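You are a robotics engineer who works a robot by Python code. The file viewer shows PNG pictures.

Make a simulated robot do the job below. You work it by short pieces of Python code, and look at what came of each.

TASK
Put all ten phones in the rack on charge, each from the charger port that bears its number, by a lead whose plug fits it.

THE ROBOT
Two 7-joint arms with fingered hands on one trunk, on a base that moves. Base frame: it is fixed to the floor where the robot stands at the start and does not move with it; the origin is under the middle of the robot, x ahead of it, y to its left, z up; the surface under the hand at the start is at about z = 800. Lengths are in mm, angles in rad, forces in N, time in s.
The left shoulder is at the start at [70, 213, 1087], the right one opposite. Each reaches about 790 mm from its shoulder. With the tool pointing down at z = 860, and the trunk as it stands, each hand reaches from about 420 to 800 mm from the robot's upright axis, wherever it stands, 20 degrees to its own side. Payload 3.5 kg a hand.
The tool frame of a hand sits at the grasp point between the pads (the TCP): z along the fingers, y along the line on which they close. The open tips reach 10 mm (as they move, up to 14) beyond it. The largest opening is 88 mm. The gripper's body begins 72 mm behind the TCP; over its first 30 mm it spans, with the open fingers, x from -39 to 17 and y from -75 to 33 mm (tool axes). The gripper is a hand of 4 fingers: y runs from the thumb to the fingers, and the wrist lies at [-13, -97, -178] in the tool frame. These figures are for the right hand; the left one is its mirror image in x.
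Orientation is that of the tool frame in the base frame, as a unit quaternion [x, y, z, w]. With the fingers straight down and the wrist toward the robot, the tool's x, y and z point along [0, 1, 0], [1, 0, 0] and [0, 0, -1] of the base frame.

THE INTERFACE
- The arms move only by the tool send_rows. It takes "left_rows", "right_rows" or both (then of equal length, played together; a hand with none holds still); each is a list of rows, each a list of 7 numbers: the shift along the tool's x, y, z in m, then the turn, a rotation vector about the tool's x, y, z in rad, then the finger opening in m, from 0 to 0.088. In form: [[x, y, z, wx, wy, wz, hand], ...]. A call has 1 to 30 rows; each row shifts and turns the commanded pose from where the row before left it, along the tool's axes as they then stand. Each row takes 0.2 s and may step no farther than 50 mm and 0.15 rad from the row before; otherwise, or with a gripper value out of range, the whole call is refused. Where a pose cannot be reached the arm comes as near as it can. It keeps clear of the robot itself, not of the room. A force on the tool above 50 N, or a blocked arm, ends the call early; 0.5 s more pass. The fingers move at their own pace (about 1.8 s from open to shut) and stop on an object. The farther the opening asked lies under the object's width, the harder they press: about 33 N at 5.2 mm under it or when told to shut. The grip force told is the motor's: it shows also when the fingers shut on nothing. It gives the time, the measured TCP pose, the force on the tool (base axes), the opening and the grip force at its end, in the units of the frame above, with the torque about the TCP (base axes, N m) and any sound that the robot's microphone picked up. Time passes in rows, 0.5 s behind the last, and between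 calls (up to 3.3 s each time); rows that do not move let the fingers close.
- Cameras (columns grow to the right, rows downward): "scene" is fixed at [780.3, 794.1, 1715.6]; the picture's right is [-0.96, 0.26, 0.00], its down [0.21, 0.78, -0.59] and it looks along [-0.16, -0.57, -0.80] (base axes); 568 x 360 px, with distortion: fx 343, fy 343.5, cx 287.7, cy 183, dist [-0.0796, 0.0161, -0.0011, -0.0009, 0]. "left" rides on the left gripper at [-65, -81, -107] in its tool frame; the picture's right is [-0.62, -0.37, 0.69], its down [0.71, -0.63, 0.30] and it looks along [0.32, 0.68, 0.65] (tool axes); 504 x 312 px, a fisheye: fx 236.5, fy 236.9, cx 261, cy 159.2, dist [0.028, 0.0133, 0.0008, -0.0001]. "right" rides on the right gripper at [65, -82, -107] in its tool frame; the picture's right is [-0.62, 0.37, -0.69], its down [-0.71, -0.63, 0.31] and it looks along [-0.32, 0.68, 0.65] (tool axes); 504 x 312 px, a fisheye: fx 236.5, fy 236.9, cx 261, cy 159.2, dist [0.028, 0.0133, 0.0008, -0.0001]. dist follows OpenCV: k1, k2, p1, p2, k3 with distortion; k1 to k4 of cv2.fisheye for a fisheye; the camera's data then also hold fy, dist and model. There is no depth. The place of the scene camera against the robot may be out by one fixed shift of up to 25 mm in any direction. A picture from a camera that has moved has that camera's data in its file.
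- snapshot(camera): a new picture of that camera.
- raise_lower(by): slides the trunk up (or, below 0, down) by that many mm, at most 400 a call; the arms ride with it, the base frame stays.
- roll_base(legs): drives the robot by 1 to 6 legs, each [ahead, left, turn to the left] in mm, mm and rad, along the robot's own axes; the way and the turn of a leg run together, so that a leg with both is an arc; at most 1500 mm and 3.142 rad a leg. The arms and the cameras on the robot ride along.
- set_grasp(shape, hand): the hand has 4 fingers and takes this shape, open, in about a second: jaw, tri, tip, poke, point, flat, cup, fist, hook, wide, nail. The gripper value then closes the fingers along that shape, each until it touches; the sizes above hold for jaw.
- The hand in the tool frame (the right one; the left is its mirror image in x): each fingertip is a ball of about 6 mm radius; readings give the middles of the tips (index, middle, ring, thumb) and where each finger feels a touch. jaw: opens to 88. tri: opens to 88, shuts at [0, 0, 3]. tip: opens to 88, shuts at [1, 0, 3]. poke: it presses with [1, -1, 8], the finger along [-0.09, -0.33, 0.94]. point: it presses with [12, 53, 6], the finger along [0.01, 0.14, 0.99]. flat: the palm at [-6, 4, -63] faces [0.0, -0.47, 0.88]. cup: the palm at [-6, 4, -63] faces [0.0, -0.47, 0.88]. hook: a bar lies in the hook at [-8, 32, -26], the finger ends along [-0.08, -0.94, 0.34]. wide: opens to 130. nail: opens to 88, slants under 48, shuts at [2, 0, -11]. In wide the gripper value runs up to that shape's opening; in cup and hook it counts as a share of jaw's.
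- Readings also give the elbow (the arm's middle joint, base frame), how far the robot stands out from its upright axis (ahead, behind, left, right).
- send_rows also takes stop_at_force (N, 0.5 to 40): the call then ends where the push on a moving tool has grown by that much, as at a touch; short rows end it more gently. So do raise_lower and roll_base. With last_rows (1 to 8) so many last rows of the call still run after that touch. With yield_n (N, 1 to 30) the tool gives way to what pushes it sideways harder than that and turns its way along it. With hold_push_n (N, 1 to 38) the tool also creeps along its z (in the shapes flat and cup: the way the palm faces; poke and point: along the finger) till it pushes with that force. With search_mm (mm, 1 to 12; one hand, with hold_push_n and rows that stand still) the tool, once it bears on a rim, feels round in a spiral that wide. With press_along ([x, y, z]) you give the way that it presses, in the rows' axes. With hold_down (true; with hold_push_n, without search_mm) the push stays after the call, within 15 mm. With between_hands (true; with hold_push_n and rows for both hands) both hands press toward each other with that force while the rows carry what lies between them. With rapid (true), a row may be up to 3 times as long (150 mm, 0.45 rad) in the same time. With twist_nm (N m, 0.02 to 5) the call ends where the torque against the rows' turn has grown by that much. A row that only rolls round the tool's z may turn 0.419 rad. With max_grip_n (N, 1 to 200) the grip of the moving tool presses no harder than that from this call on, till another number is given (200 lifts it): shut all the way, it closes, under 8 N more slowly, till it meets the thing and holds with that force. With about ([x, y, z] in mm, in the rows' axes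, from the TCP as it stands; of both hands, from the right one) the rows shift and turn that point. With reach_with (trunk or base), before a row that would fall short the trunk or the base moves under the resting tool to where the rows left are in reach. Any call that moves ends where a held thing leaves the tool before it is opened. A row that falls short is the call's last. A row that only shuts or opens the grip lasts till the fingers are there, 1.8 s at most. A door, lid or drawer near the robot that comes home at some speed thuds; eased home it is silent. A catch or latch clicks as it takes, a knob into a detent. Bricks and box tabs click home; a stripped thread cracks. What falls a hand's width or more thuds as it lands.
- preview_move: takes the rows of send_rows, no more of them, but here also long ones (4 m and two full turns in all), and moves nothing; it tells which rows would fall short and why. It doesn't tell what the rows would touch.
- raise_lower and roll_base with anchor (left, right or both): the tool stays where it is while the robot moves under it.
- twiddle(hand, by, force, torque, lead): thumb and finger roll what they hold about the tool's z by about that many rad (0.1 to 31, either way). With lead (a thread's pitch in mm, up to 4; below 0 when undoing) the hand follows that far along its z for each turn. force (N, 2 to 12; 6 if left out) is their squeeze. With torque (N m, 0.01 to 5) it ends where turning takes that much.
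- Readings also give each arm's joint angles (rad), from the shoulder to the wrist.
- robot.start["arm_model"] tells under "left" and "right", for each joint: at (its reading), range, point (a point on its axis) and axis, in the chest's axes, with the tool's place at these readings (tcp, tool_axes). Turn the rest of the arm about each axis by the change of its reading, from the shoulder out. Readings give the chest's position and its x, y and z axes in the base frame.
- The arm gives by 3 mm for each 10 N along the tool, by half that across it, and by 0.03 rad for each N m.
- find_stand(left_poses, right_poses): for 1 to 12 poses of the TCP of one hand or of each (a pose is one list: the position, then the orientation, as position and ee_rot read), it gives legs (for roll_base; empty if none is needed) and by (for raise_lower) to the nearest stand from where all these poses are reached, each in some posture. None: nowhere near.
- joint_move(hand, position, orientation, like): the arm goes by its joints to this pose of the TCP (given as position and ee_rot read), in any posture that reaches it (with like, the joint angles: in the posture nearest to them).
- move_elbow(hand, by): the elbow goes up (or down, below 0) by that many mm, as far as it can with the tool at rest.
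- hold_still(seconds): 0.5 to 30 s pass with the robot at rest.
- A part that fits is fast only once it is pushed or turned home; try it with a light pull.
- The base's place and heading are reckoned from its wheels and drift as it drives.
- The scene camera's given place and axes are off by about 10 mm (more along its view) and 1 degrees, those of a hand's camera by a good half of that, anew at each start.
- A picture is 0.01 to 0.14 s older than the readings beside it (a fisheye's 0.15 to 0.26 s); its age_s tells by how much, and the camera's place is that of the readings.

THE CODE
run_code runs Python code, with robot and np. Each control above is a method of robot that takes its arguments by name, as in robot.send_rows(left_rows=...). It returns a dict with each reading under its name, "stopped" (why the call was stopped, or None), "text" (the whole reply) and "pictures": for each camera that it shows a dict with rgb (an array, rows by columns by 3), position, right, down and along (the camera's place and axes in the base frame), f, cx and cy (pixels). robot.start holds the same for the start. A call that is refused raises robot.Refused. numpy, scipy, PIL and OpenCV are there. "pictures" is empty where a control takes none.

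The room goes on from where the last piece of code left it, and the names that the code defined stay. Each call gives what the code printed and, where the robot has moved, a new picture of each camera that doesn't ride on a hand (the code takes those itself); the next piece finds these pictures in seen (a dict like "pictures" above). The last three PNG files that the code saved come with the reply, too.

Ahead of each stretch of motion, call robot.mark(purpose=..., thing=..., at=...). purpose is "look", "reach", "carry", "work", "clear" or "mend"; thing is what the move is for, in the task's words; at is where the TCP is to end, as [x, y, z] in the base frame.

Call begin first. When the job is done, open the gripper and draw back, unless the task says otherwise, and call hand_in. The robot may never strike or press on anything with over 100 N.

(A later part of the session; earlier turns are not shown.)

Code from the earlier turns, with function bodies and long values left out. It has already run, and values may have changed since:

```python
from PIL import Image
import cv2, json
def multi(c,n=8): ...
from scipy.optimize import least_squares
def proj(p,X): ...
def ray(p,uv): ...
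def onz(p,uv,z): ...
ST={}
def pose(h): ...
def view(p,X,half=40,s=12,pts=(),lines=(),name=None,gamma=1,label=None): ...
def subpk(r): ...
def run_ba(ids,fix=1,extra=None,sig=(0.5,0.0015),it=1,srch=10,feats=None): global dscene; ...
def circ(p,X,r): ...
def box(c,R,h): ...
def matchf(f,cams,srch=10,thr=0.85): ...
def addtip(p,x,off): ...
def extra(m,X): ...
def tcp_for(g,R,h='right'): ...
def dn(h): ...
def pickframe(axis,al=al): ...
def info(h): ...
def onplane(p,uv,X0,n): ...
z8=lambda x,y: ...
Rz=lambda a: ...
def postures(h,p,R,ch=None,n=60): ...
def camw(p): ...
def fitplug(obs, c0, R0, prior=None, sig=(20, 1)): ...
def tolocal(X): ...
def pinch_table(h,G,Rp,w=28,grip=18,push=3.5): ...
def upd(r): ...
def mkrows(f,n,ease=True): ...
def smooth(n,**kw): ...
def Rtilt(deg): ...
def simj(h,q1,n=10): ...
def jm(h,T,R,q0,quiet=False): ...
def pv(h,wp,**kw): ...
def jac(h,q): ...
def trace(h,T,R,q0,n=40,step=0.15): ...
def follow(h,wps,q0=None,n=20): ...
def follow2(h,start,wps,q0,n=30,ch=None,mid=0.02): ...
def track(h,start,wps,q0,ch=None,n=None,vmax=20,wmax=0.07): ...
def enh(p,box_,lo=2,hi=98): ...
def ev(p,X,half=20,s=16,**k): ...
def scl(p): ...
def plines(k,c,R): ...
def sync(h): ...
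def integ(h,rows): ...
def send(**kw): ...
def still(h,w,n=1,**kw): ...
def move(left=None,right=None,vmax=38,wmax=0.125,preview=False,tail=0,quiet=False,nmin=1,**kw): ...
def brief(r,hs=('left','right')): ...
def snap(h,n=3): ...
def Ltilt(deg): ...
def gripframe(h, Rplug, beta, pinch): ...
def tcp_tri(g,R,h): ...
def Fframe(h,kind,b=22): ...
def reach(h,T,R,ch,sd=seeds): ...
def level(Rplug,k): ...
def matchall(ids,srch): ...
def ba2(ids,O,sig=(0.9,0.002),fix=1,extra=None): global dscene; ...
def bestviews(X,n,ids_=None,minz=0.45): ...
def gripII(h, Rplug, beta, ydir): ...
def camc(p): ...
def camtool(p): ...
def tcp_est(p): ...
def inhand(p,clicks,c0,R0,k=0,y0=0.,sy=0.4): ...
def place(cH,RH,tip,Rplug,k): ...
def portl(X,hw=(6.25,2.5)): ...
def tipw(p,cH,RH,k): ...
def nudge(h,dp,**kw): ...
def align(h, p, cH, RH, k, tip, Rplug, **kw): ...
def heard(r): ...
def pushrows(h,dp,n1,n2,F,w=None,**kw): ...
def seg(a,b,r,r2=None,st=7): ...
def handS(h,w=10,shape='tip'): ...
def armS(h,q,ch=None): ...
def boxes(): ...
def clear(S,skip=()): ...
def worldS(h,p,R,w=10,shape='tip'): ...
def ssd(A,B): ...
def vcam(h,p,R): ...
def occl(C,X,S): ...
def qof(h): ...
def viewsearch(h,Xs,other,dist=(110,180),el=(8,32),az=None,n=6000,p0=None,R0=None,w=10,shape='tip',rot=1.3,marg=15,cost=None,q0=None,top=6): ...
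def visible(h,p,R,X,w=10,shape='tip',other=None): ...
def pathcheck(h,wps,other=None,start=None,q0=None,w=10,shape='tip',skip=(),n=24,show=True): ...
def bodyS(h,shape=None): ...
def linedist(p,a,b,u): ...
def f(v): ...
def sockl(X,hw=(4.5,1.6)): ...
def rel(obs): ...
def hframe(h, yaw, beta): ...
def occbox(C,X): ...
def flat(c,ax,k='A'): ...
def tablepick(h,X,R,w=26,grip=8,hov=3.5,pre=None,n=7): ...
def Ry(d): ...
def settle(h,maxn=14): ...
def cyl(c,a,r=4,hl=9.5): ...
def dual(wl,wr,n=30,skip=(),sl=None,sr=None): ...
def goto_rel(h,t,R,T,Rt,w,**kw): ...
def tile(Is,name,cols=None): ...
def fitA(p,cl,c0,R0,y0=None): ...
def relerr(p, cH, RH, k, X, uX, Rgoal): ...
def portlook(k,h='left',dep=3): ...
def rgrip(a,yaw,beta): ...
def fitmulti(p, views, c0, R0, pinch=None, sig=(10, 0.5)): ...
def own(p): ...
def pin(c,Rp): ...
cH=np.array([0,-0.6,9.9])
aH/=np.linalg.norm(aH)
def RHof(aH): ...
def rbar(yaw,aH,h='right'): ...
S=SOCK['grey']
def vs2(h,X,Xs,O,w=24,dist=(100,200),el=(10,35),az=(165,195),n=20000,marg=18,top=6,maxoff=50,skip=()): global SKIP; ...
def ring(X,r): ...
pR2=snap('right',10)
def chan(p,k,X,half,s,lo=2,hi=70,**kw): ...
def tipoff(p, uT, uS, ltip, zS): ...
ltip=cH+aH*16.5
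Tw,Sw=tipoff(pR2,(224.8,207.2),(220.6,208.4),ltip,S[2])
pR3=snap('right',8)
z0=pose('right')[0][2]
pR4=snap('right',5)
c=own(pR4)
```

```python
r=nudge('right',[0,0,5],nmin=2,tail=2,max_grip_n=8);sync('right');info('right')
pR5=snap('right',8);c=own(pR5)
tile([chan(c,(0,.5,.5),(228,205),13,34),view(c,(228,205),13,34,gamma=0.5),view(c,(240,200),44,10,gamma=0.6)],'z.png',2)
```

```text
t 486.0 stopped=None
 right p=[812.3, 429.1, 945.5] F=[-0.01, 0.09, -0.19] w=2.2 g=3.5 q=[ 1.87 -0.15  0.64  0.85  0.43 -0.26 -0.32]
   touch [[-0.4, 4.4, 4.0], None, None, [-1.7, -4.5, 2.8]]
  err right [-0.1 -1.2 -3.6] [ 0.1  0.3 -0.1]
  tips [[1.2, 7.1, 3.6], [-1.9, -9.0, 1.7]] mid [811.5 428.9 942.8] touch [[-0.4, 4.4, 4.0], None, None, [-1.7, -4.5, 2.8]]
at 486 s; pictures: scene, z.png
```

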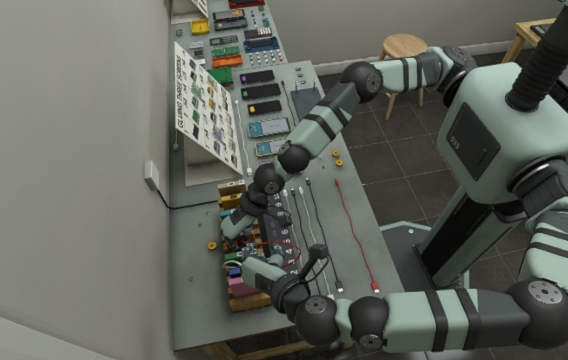

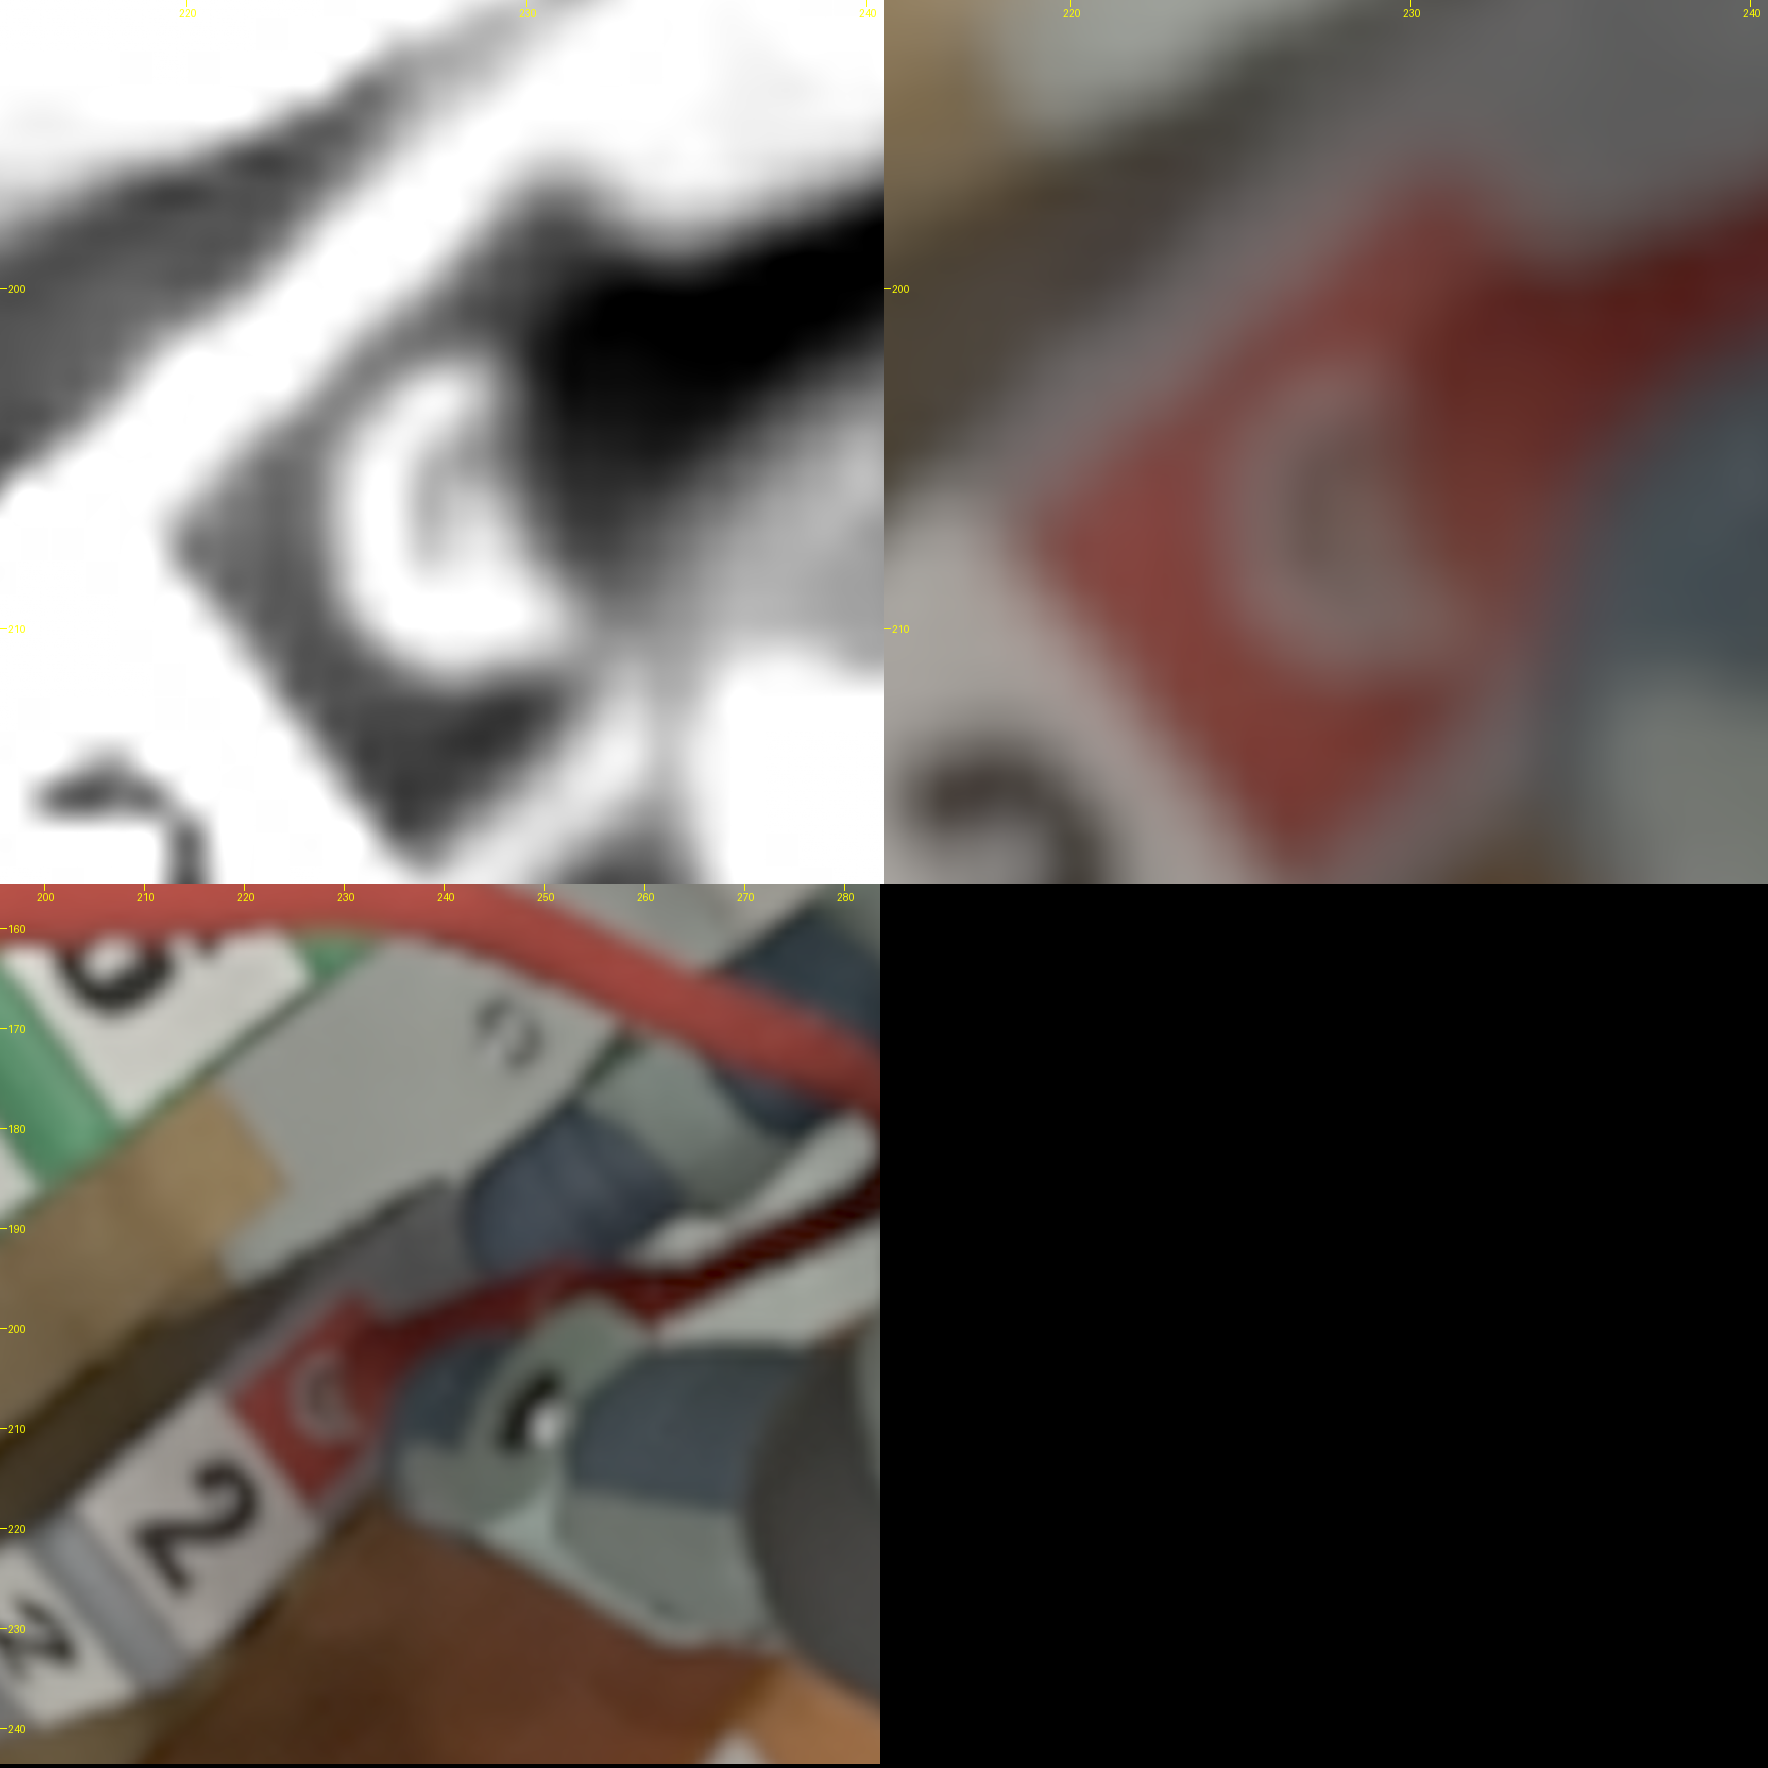

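```python
from scipy.ndimage import gaussian_filter
def planegrid(c,u0,v0,nu,nv,z,ss=4):
    us=u0-0.5+(np.arange(nu*ss)+.5)/ss;vs=v0-0.5+(np.arange(nv*ss)+.5)/ss
    cu=np.linspace(us[0],us[-1],5);cv_=np.linspace(vs[0],vs[-1],5)
    Pc=np.array([[onz(c,(u,v),z)[:2] for u in cu] for v in cv_])
    from scipy.interpolate import RectBivariateSpline as RB
    return np.stack([RB(cv_,cu,Pc[:,:,k])(vs,us) for k in (0,1)],-1)
def segd(P,A,B):
    d=B-A;t=np.clip(((P-A)@d)/(d@d),0,1);return np.linalg.norm(P-A-t[...,None]*d,axis=-1)
sg=lambda d:np.clip(0.5-d/0.25,0,1)
def fitbar(p,uH,uT,S,fix=None,show=True,rad=4.6):
    c=own(p);ss=4;u0,v0=int(uH[0])-9,int(uH[1])-9;nu,nv=22,19
    P=planegrid(c,u0,v0,nu,nv,S[2]);H0=onz(c,uH,S[2])[:2];T0=onz(c,uT,S[2])[:2]
    v=(H0-c['position'][:2])/(c['position'][2]-S[2])
    im=np.asarray(p['rgb'],float)[v0:v0+nv,u0:u0+nu]@np.array([.299,.587,.114])
    Pl=P.reshape(nv,ss,nu,ss,2).mean((1,3));mask=(np.linalg.norm(Pl-H0,axis=-1)<rad)|(segd(Pl,T0,T0+v*3)<2.6)
    x0=np.r_[H0,T0,3.3,1.7,1.4,7.0,0.85,0,0];sig=np.r_[3,3,3,3,1,1,1,2,0.5,0.1,0.1]
    if fix is not None: x0[4:9]=fix;sig[4:9]=[.03,.03,.03,.1,.05]
    def rend(x):
        H,T=x[:2],x[2:4];r1,r0,rp,L,b=x[4:9];vv=v+x[9:11];dH=np.linalg.norm(P-H,axis=-1)
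        body=sg(segd(P,T+vv*L,T+vv*(L+18))-4.15);pin=sg(segd(P,T,T+vv*L)-rp)*(1-body);rest=(1-body-pin)
        hole=sg(dH-r0)*rest;ring=sg(dH-r1)*rest-hole;bg=rest-hole-ring
        n=np.array([-vv[1],vv[0]])/np.linalg.norm(vv);lat=(P-T)@n
        Ls=[bg,ring,hole,pin,body,pin*lat/1.4,body*lat/4]
        A=np.stack([gaussian_filter(l,b*ss,mode='nearest').reshape(nv,ss,nu,ss).mean((1,3)) for l in Ls],-1)
        return A
    def f(x,ret=False):
        A=rend(x);k=np.linalg.lstsq(np.vstack([A[mask],np.diag([0,0,.3,0,0,.1,.1])]),np.r_[im[mask],0,0,.3*HC[0],0,0,0,0],rcond=None)[0]
        if ret: return A@k,k
        return np.r_[(A[mask]@k-im[mask])/1.0,(x-x0)/sig]
    s=least_squares(f,x0,diff_step=None,x_scale=sig,method='lm') if False else least_squares(lambda d:f(x0+d),np.zeros(len(x0)),jac='3-point',diff_step=None)
    x=x0+s.x;m,k=f(x,True)
    print('H',x[:2].round(2),'T-H',(x[2:4]-x[:2]).round(2),'shape',x[4:9].round(2),'tilt',x[9:].round(2),'v',v.round(2),'col',k.round(),'rms %.2f'%np.sqrt(np.mean((m-im)[mask]**2)))
    up=lambda a:Image.fromarray(np.clip((cv2.resize(a,None,fx=24,fy=24,interpolation=cv2.INTER_CUBIC)-10)*4,0,255).astype(np.uint8)).convert('RGB')
    return x,[up(im),up(np.where(mask,m,im))]
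HC=[20]
x2,I2=fitbar(pR2,(220.6,208.4),(224.8,207.2),S)
x3,I3=fitbar(pR3,(223.2,207.7),(225,206.8),S)
x4,I4=fitbar(pR4,(228,205.6),(229.2,205.5),S,fix=(x2[4:9]+x3[4:9])/2)
x5,I5=fitbar(pR5,(228,206.7),(228.6,206.9),S,fix=(x2[4:9]+x3[4:9])/2)
tile(I2+I3+I4+I5,'z.png',4)
```

```text
H [810.19 431.33] T-H [ 3.32 -0.9 ] shape [3.47 1.65 1.03 8.73 0.66] tilt [ 0.03 -0.13] v [ 0.69 -0.19] col [ 32.  50.  24.  33.  21. -15.  -6.] rms 2.60
H [811.05 430.91] T-H [ 1.62 -0.1 ] shape [3.26 1.69 1.5  8.37 0.52] tilt [-0.  -0.1] v [ 0.7  -0.19] col [34. 48. 26. 45. 21. -7. -7.] rms 2.20
H [811.35 432.06] T-H [ 0.24 -0.78] shape [3.17 1.61 1.27 8.54 0.48] tilt [-0.22 -0.12] v [ 0.74 -0.2 ] col [30. 43. 32. 39. 26. -4. -5.] rms 2.74
H [811.48 429.8 ] T-H [0.61 0.47] shape [3.23 1.65 1.27 8.54 0.57] tilt [-0.2  -0.15] v [ 0.73 -0.21] col [31. 44. 35. 33. 21. -9. -8.] rms 2.27
at 486 s; pictures: z.png
```

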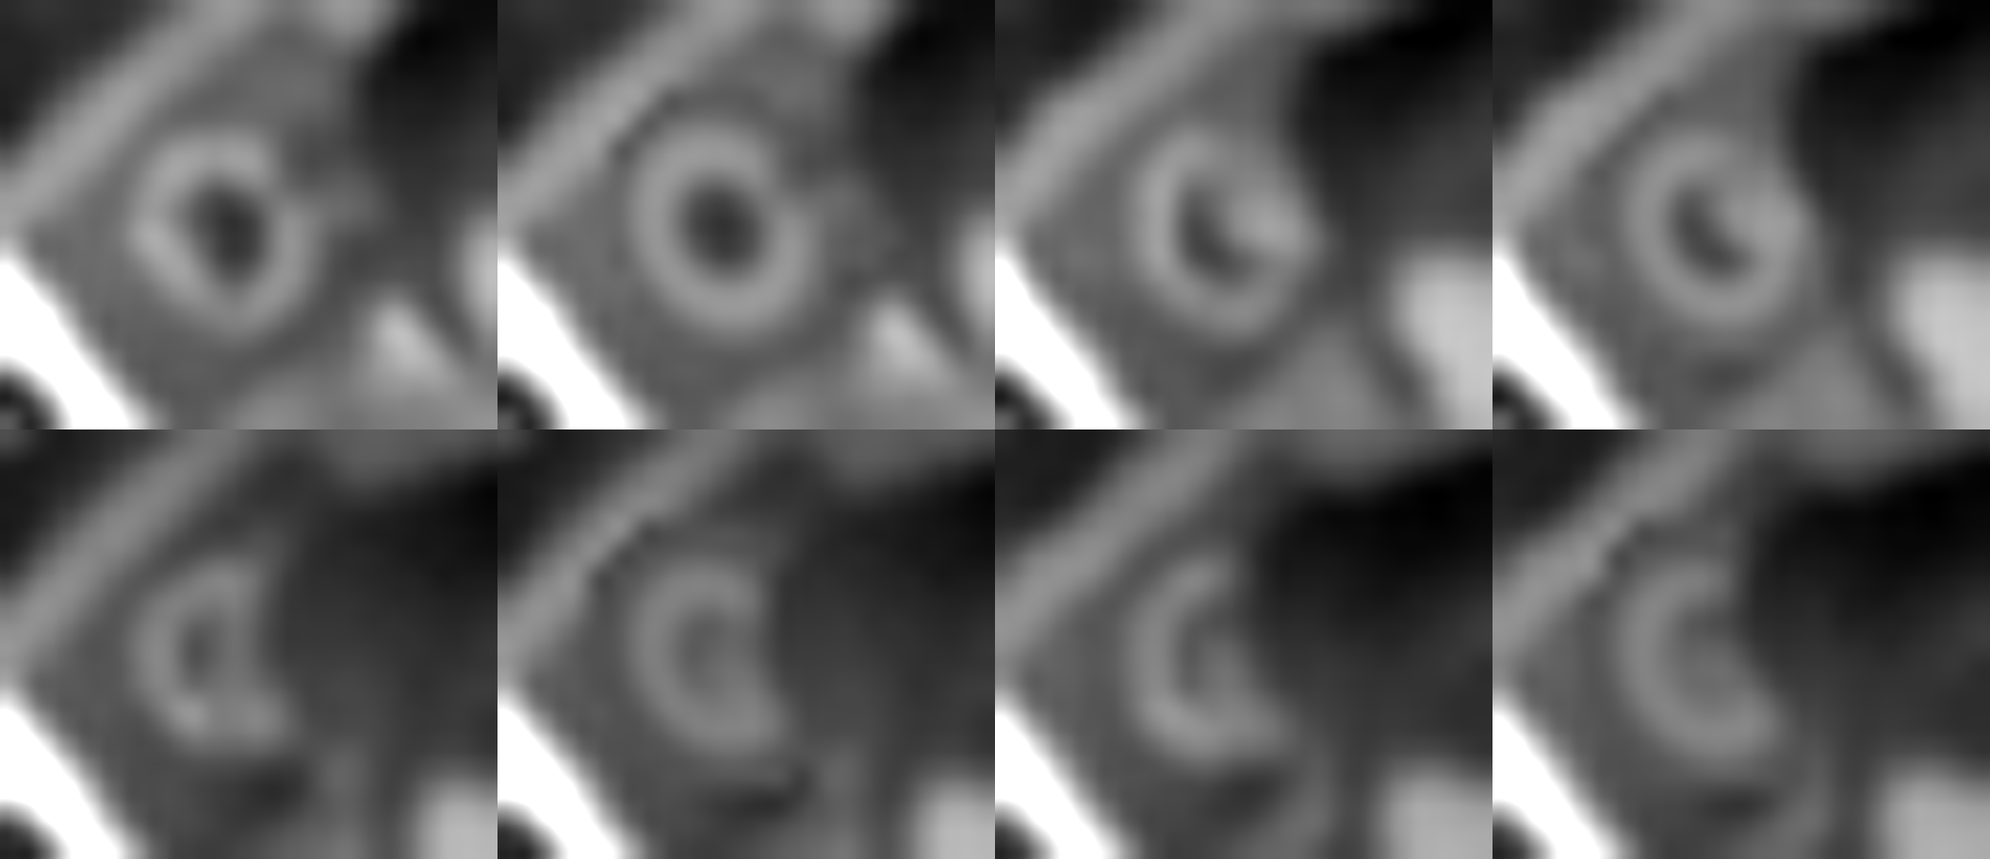

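```python
c=own(pR5);t,R=tcp_est(pR5);H=np.r_[x5[:2],S[2]]
pm=t+R@np.array([-0.6,-0.6,3.0]);print('pinch-H',(pm-H).round(1),'H in tool',(R.T@(H-t)).round(1))
def cylsil(c,C,a,r=4.15,hl=9):
    n=np.cross(a,C-c['position']);n/=np.linalg.norm(n)
    return cyl(C,a,r,hl)[:2]+[np.array([C+s*r*n-hl*a,C+s*r*n+hl*a]) for s in(-1,1)]
up=np.array([0,0,-1.])
c2=own(pR2);t2,R2=tcp_est(pR2)
tile([view(c,(243,200),22,22,gamma=0.45,lines=cylsil(c,H+[0,0,9+6.3],up)),view(c2,(243,200),22,22,gamma=0.45,lines=cylsil(c2,t2+R2@(cH+[0.3,-0.8,0.5]),R2@aH))],'z.png',2)
```

```text
pinch-H [ 0.8 -1.4 21.6] H in tool [-1.8 -2.1 24.6]
at 486 s; pictures: z.png
```

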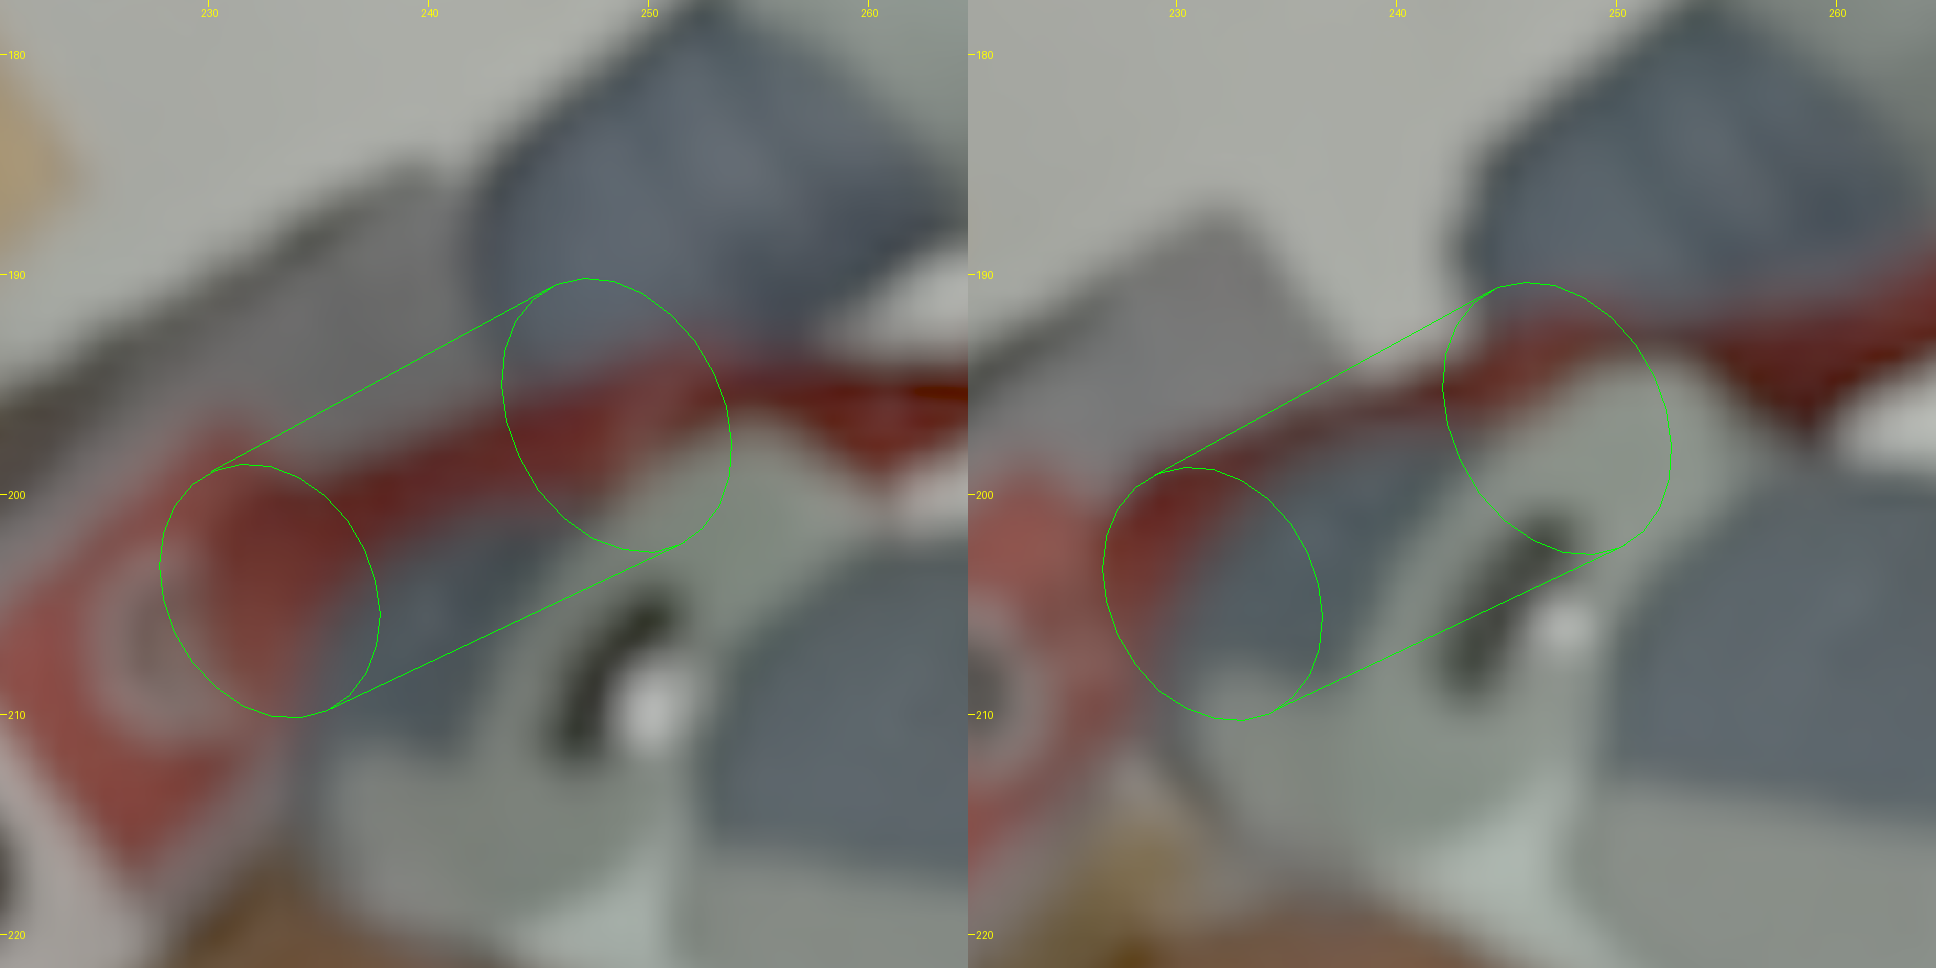

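```python
r=nudge('right',[-0.8,1.5,0],nmin=2,tail=2,max_grip_n=9);info('right')
pR6=snap('right',8);c=own(pR6)
x6,I6=fitbar(pR6,(229,207.7),(228.6,206.9),S,fix=(x2[4:9]+x3[4:9])/2)
H=np.r_[x6[:2],S[2]]
tile([view(c,(240,202),20,22,gamma=0.45,lines=cylsil(c,H+[0,0,9+6.3],up)),I6[0].resize((880,760))],'z.png',2)
```

```text
t 487.2 stopped=None
 right p=[812.2, 431.2, 945.1] F=[-0.11, -0.35, 0.07] w=0.9 g=3.9 q=[ 1.87 -0.15  0.64  0.85  0.43 -0.26 -0.32]
   touch [[-1.2, 3.7, 3.9], None, None, [-3.2, -3.6, 3.0]]
  err right [ 0.7  0.6 -0.4] [-0.1 -0.1  0.1]
  tips [[1.2, 7.1, 3.6], [-2.5, -8.6, 3.3]] mid [811.7 430.9 941.6] touch [[-1.2, 3.7, 3.9], None, None, [-3.2, -3.6, 3.0]]
H [811.97 431.9 ] T-H [-0.12 -0.35] shape [3.33 1.67 1.27 8.54 0.65] tilt [-0.17 -0.05] v [ 0.73 -0.22] col [29. 45. 25. 44. 23.  5. -8.] rms 1.41
at 487 s; pictures: scene, z.png
```

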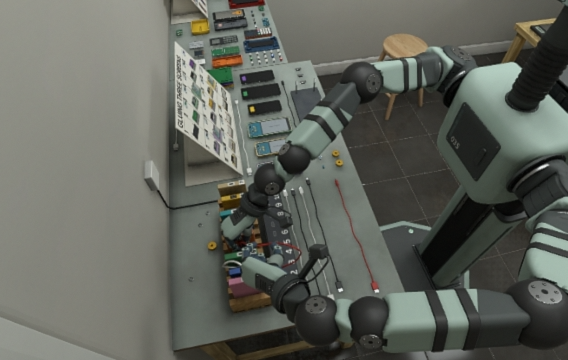

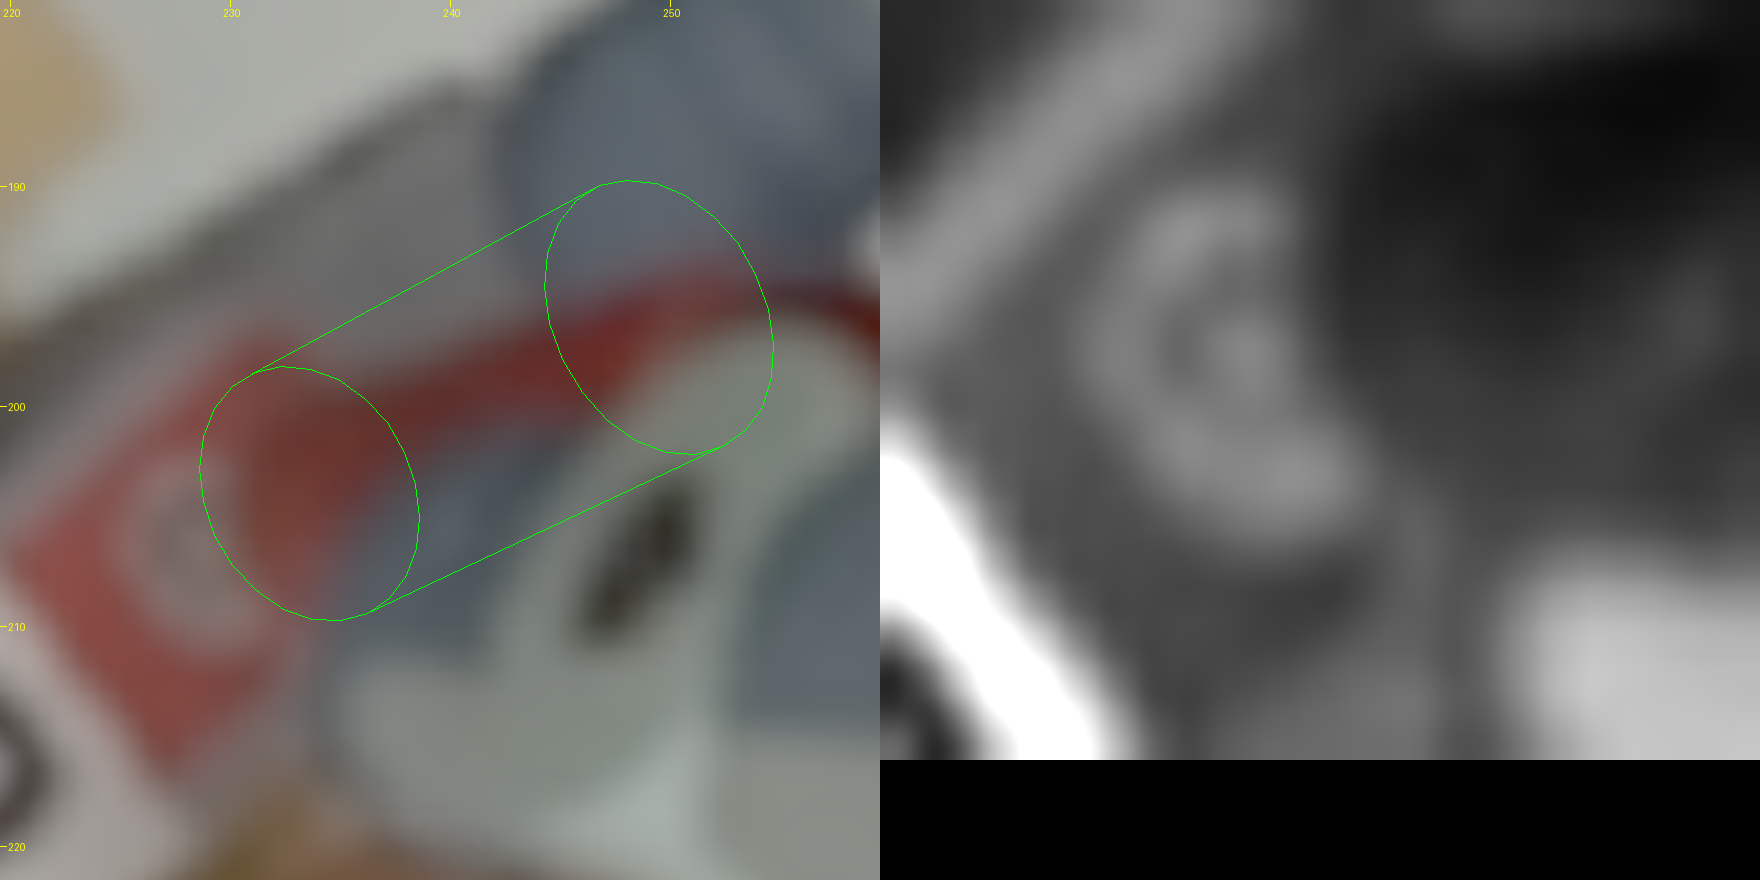

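```python
pL=snap('left',3);cS=scl(multi('scene',6));cL=camc(pL)
tile([view(cL,S,100,4.5,gamma=0.7),view(cS,S+[-30,30,30],50,9,gamma=0.7),view(own(pR6),S,150,3,gamma=0.7)],'z.png',2)
```

```text
at 487 s; pictures: z.png
```

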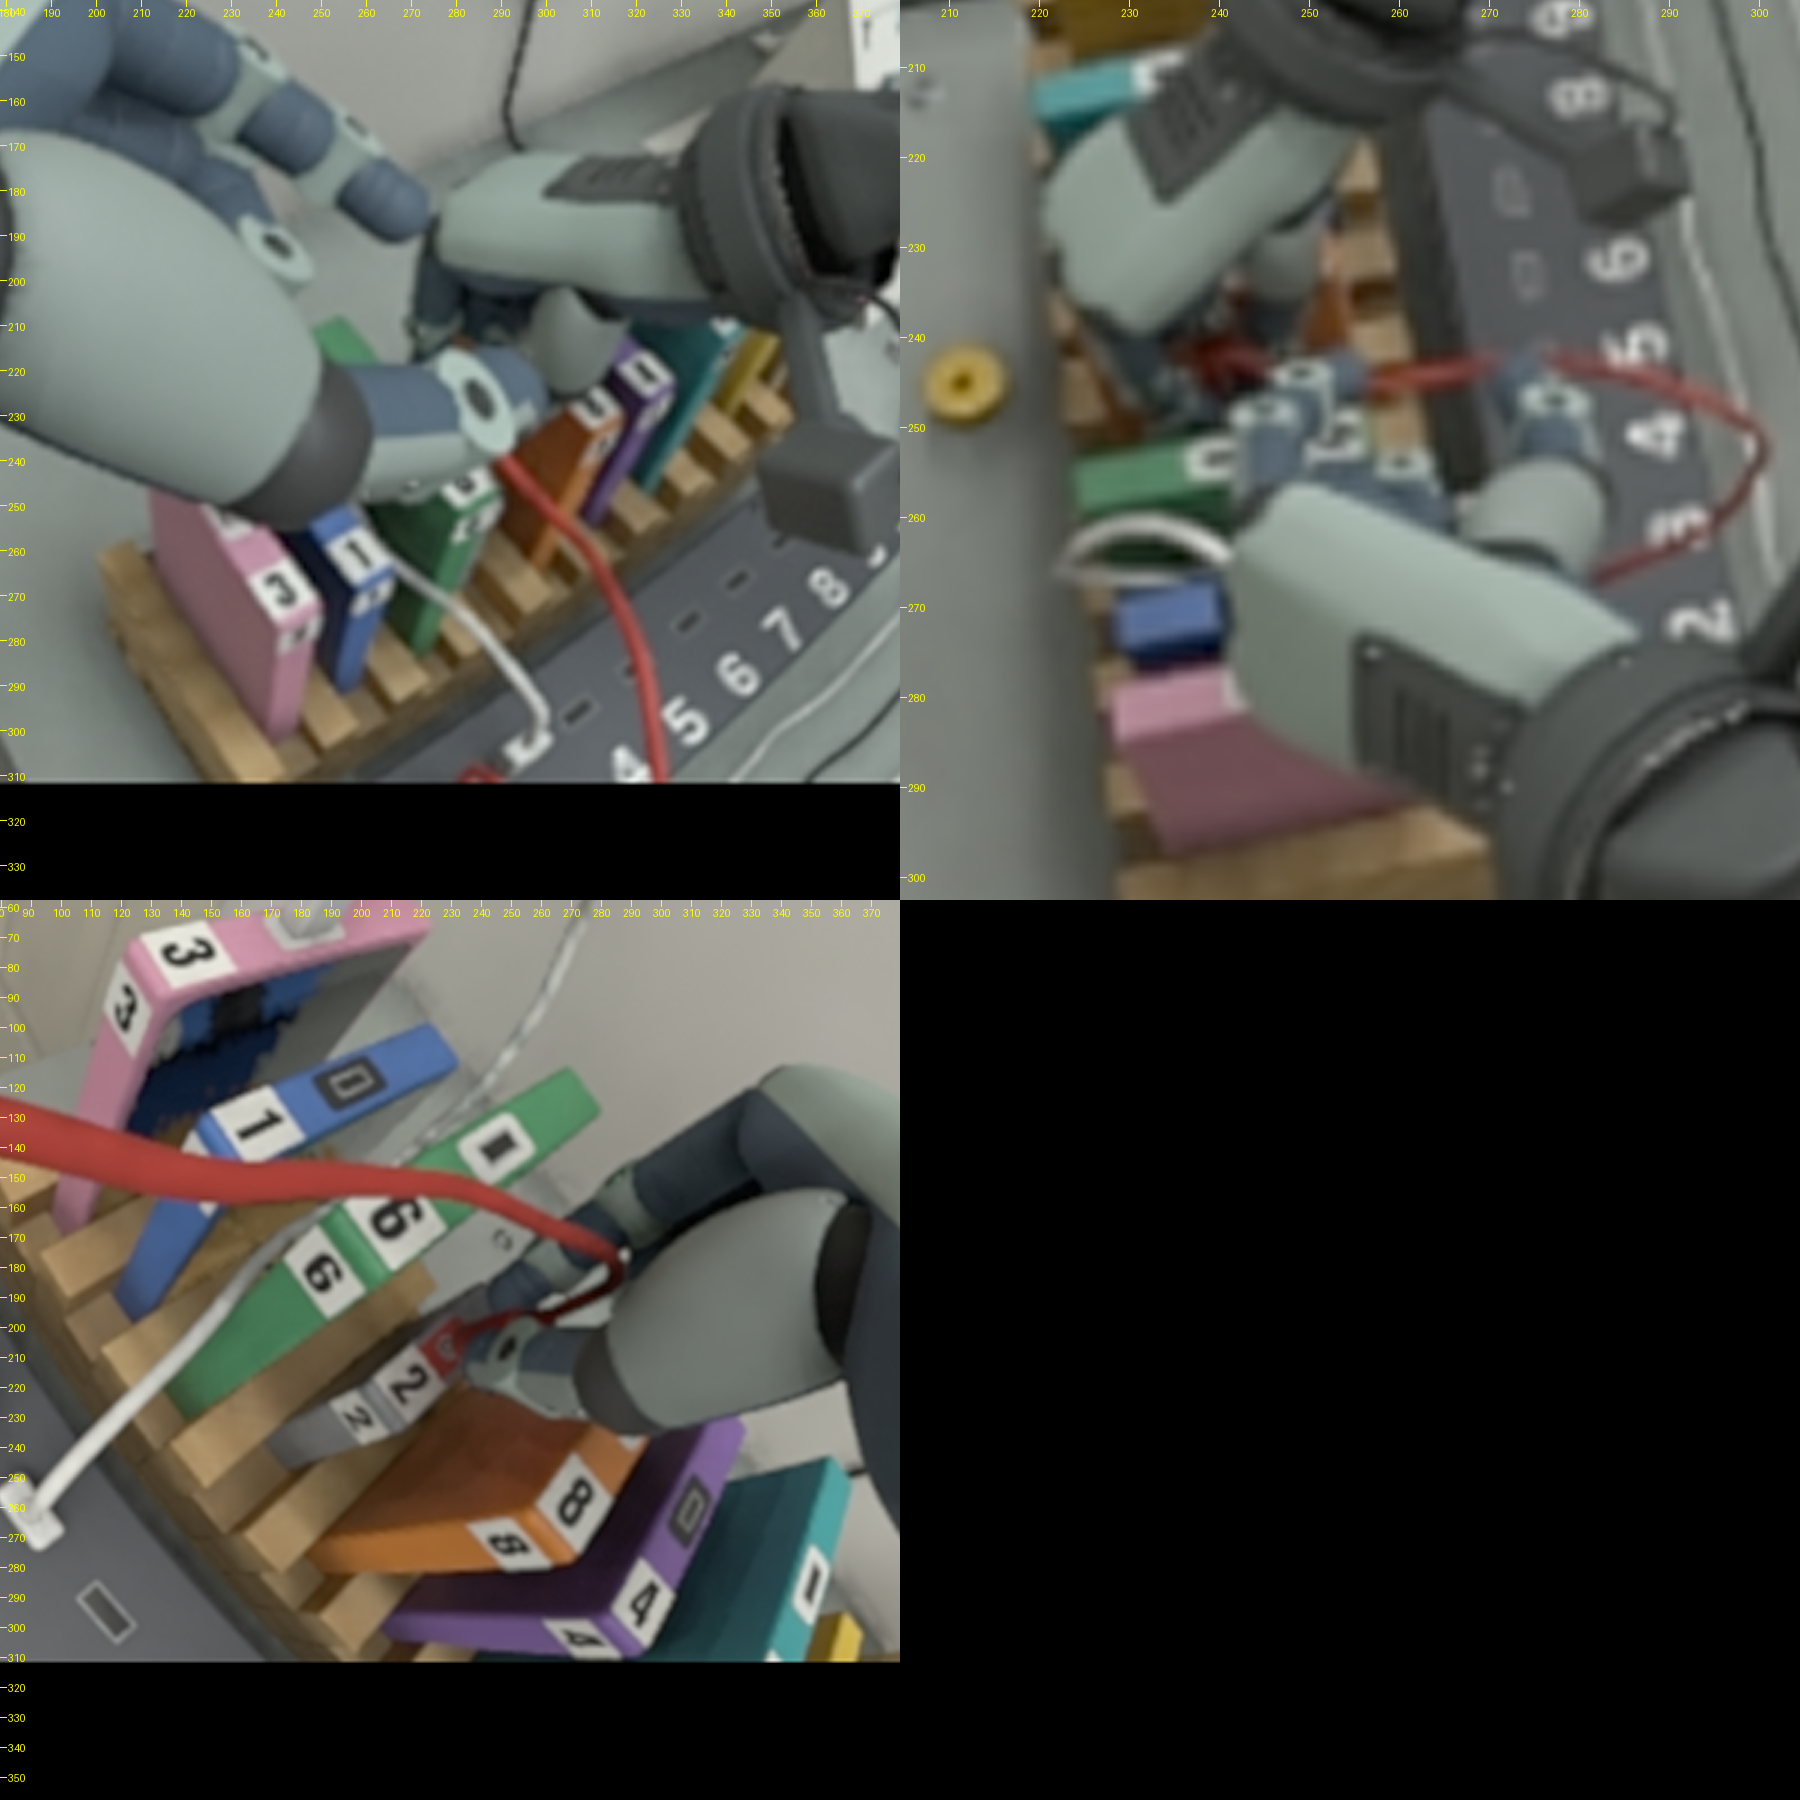

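```python
z0=pose('right')[0][2]
r=pushrows('right',[-0.6,1.6,-1.5],3,5,7,max_grip_n=14);info('right');print('sunk',z0-pose('right')[0][2])
pR7=snap('right',4);c=own(pR7)
tile([view(c,(240,202),20,22,gamma=0.45),chan(c,(.3,.6,.1),(233,204),14,31)],'z.png',2)
```

```text
t 489.1 stopped=stopped in row 7 (right hand): the held thing left the tool; the commanded pose is now the measured one
 right p=[808.7, 435.0, 940.0] F=[-1.87, -0.03, 3.79] w=0.0 g=13.7 q=[ 1.85 -0.16  0.64  0.84  0.43 -0.25 -0.31]
   touch [None, None, None, [-1.5, 1.1, 0.9]]
  tips [[4.1, -2.9, 1.3], [-3.3, -0.8, -0.7]] mid [806.8 435.1 939.7] touch [None, None, None, [-1.5, 1.1, 0.9]]
sunk 5.100000000000023
at 489 s; pictures: scene, z.png
```

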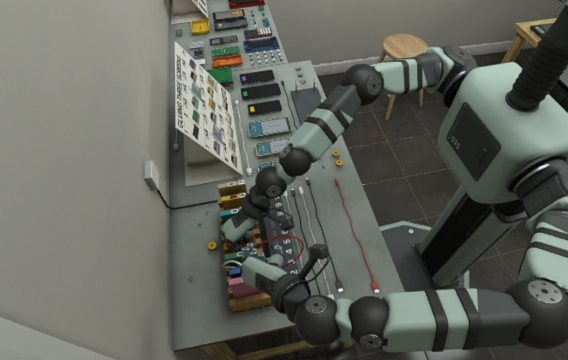

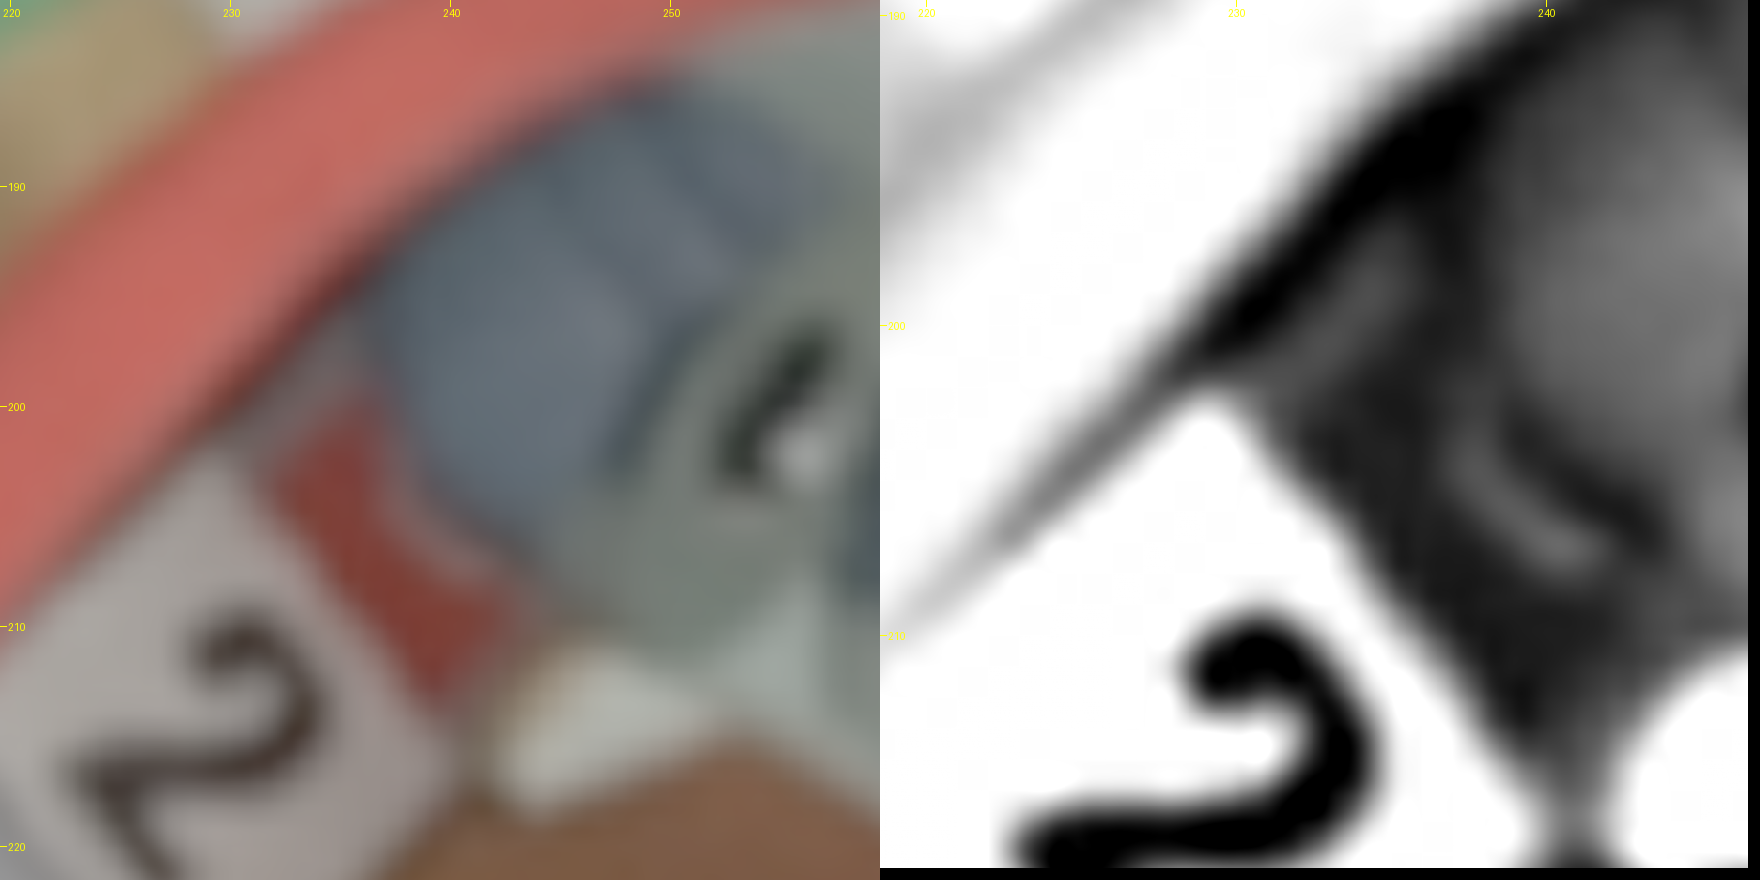

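```python
print(r['text'])
pL=snap('left',3);cS=scl(multi('scene',6));cL=camc(pL);pR=snap('right',3)
tile([view(cL,S,60,7.5,gamma=0.7),view(cS,S+[0,0,20],30,15,gamma=0.6),view(own(pR),S,150,3,gamma=0.7),view(own(pR),(260,205),50,9,gamma=0.5)],'z.png',2)
```

```text
t: 489.1
left_position: [760.6, 524.6, 1115.5]
left_ee_rot: [0.711, 0.526, -0.367, 0.288]
left_contact_force: [0.3, -0.6, 0.5]
left_mean force: [-0.08, 0.41, 0.36]
left_wrist_torque: [0.0, -0.01, 0.02]
left_width: 24.0
left_grip_force: 0.1
left_shape: tip
left_fingertips: [[-0.1, 18.2, 3.8], [7.1, -3.6, -40.0], [20.9, -5.8, -45.5], [-0.1, -18.6, 3.1]]
left_joint angles: [1.96, 0.668, 0.997, 1.164, 0.075, -0.749, -0.267]
left_elbow: [424.5, 777.1, 1249.6]
right_position: [808.7, 435.0, 940.0]
right_ee_rot: [0.629, 0.775, 0.056, -0.033]
right_contact_force: [-3.4, -1.2, 3.2]
right_mean force: [-1.87, -0.03, 3.79]
right_wrist_torque: [0.02, 0.06, 0.04]
right_width: 0.0
right_grip_force: 13.7
right_shape: tip
right_fingertips: [[4.1, -2.9, 1.3], [-7.9, -1.7, -49.7], [-20.7, -3.0, -55.5], [-3.3, -0.8, -0.7]]
right_touch: [-, -, -, [-1.5, 1.1, 0.9]]
right_joint angles: [1.854, -0.162, 0.635, 0.84, 0.429, -0.251, -0.312]
right_elbow: [475.0, 253.5, 1224.8]
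right joints allow a turn about the tool's z of: [0.349, -0.698]
trunk travel left (down, up): [-731.0, 109.0]
robot x, y, heading: [122.5, 400.5, -0.004]
stands out: [726.0, 265.0, 452.0, 272.0]
chest position: [123.6, 401.4, 1168.4]
chest axes: [[1.0, 0.0025, -0.0034], [-0.0025, 1.0, -0.0012], [0.0034, 0.0012, 1.0]]
stopped in row 7 (right hand): the held thing left the tool; the commanded pose is now the measured one
at 489 s; pictures: z.png
```

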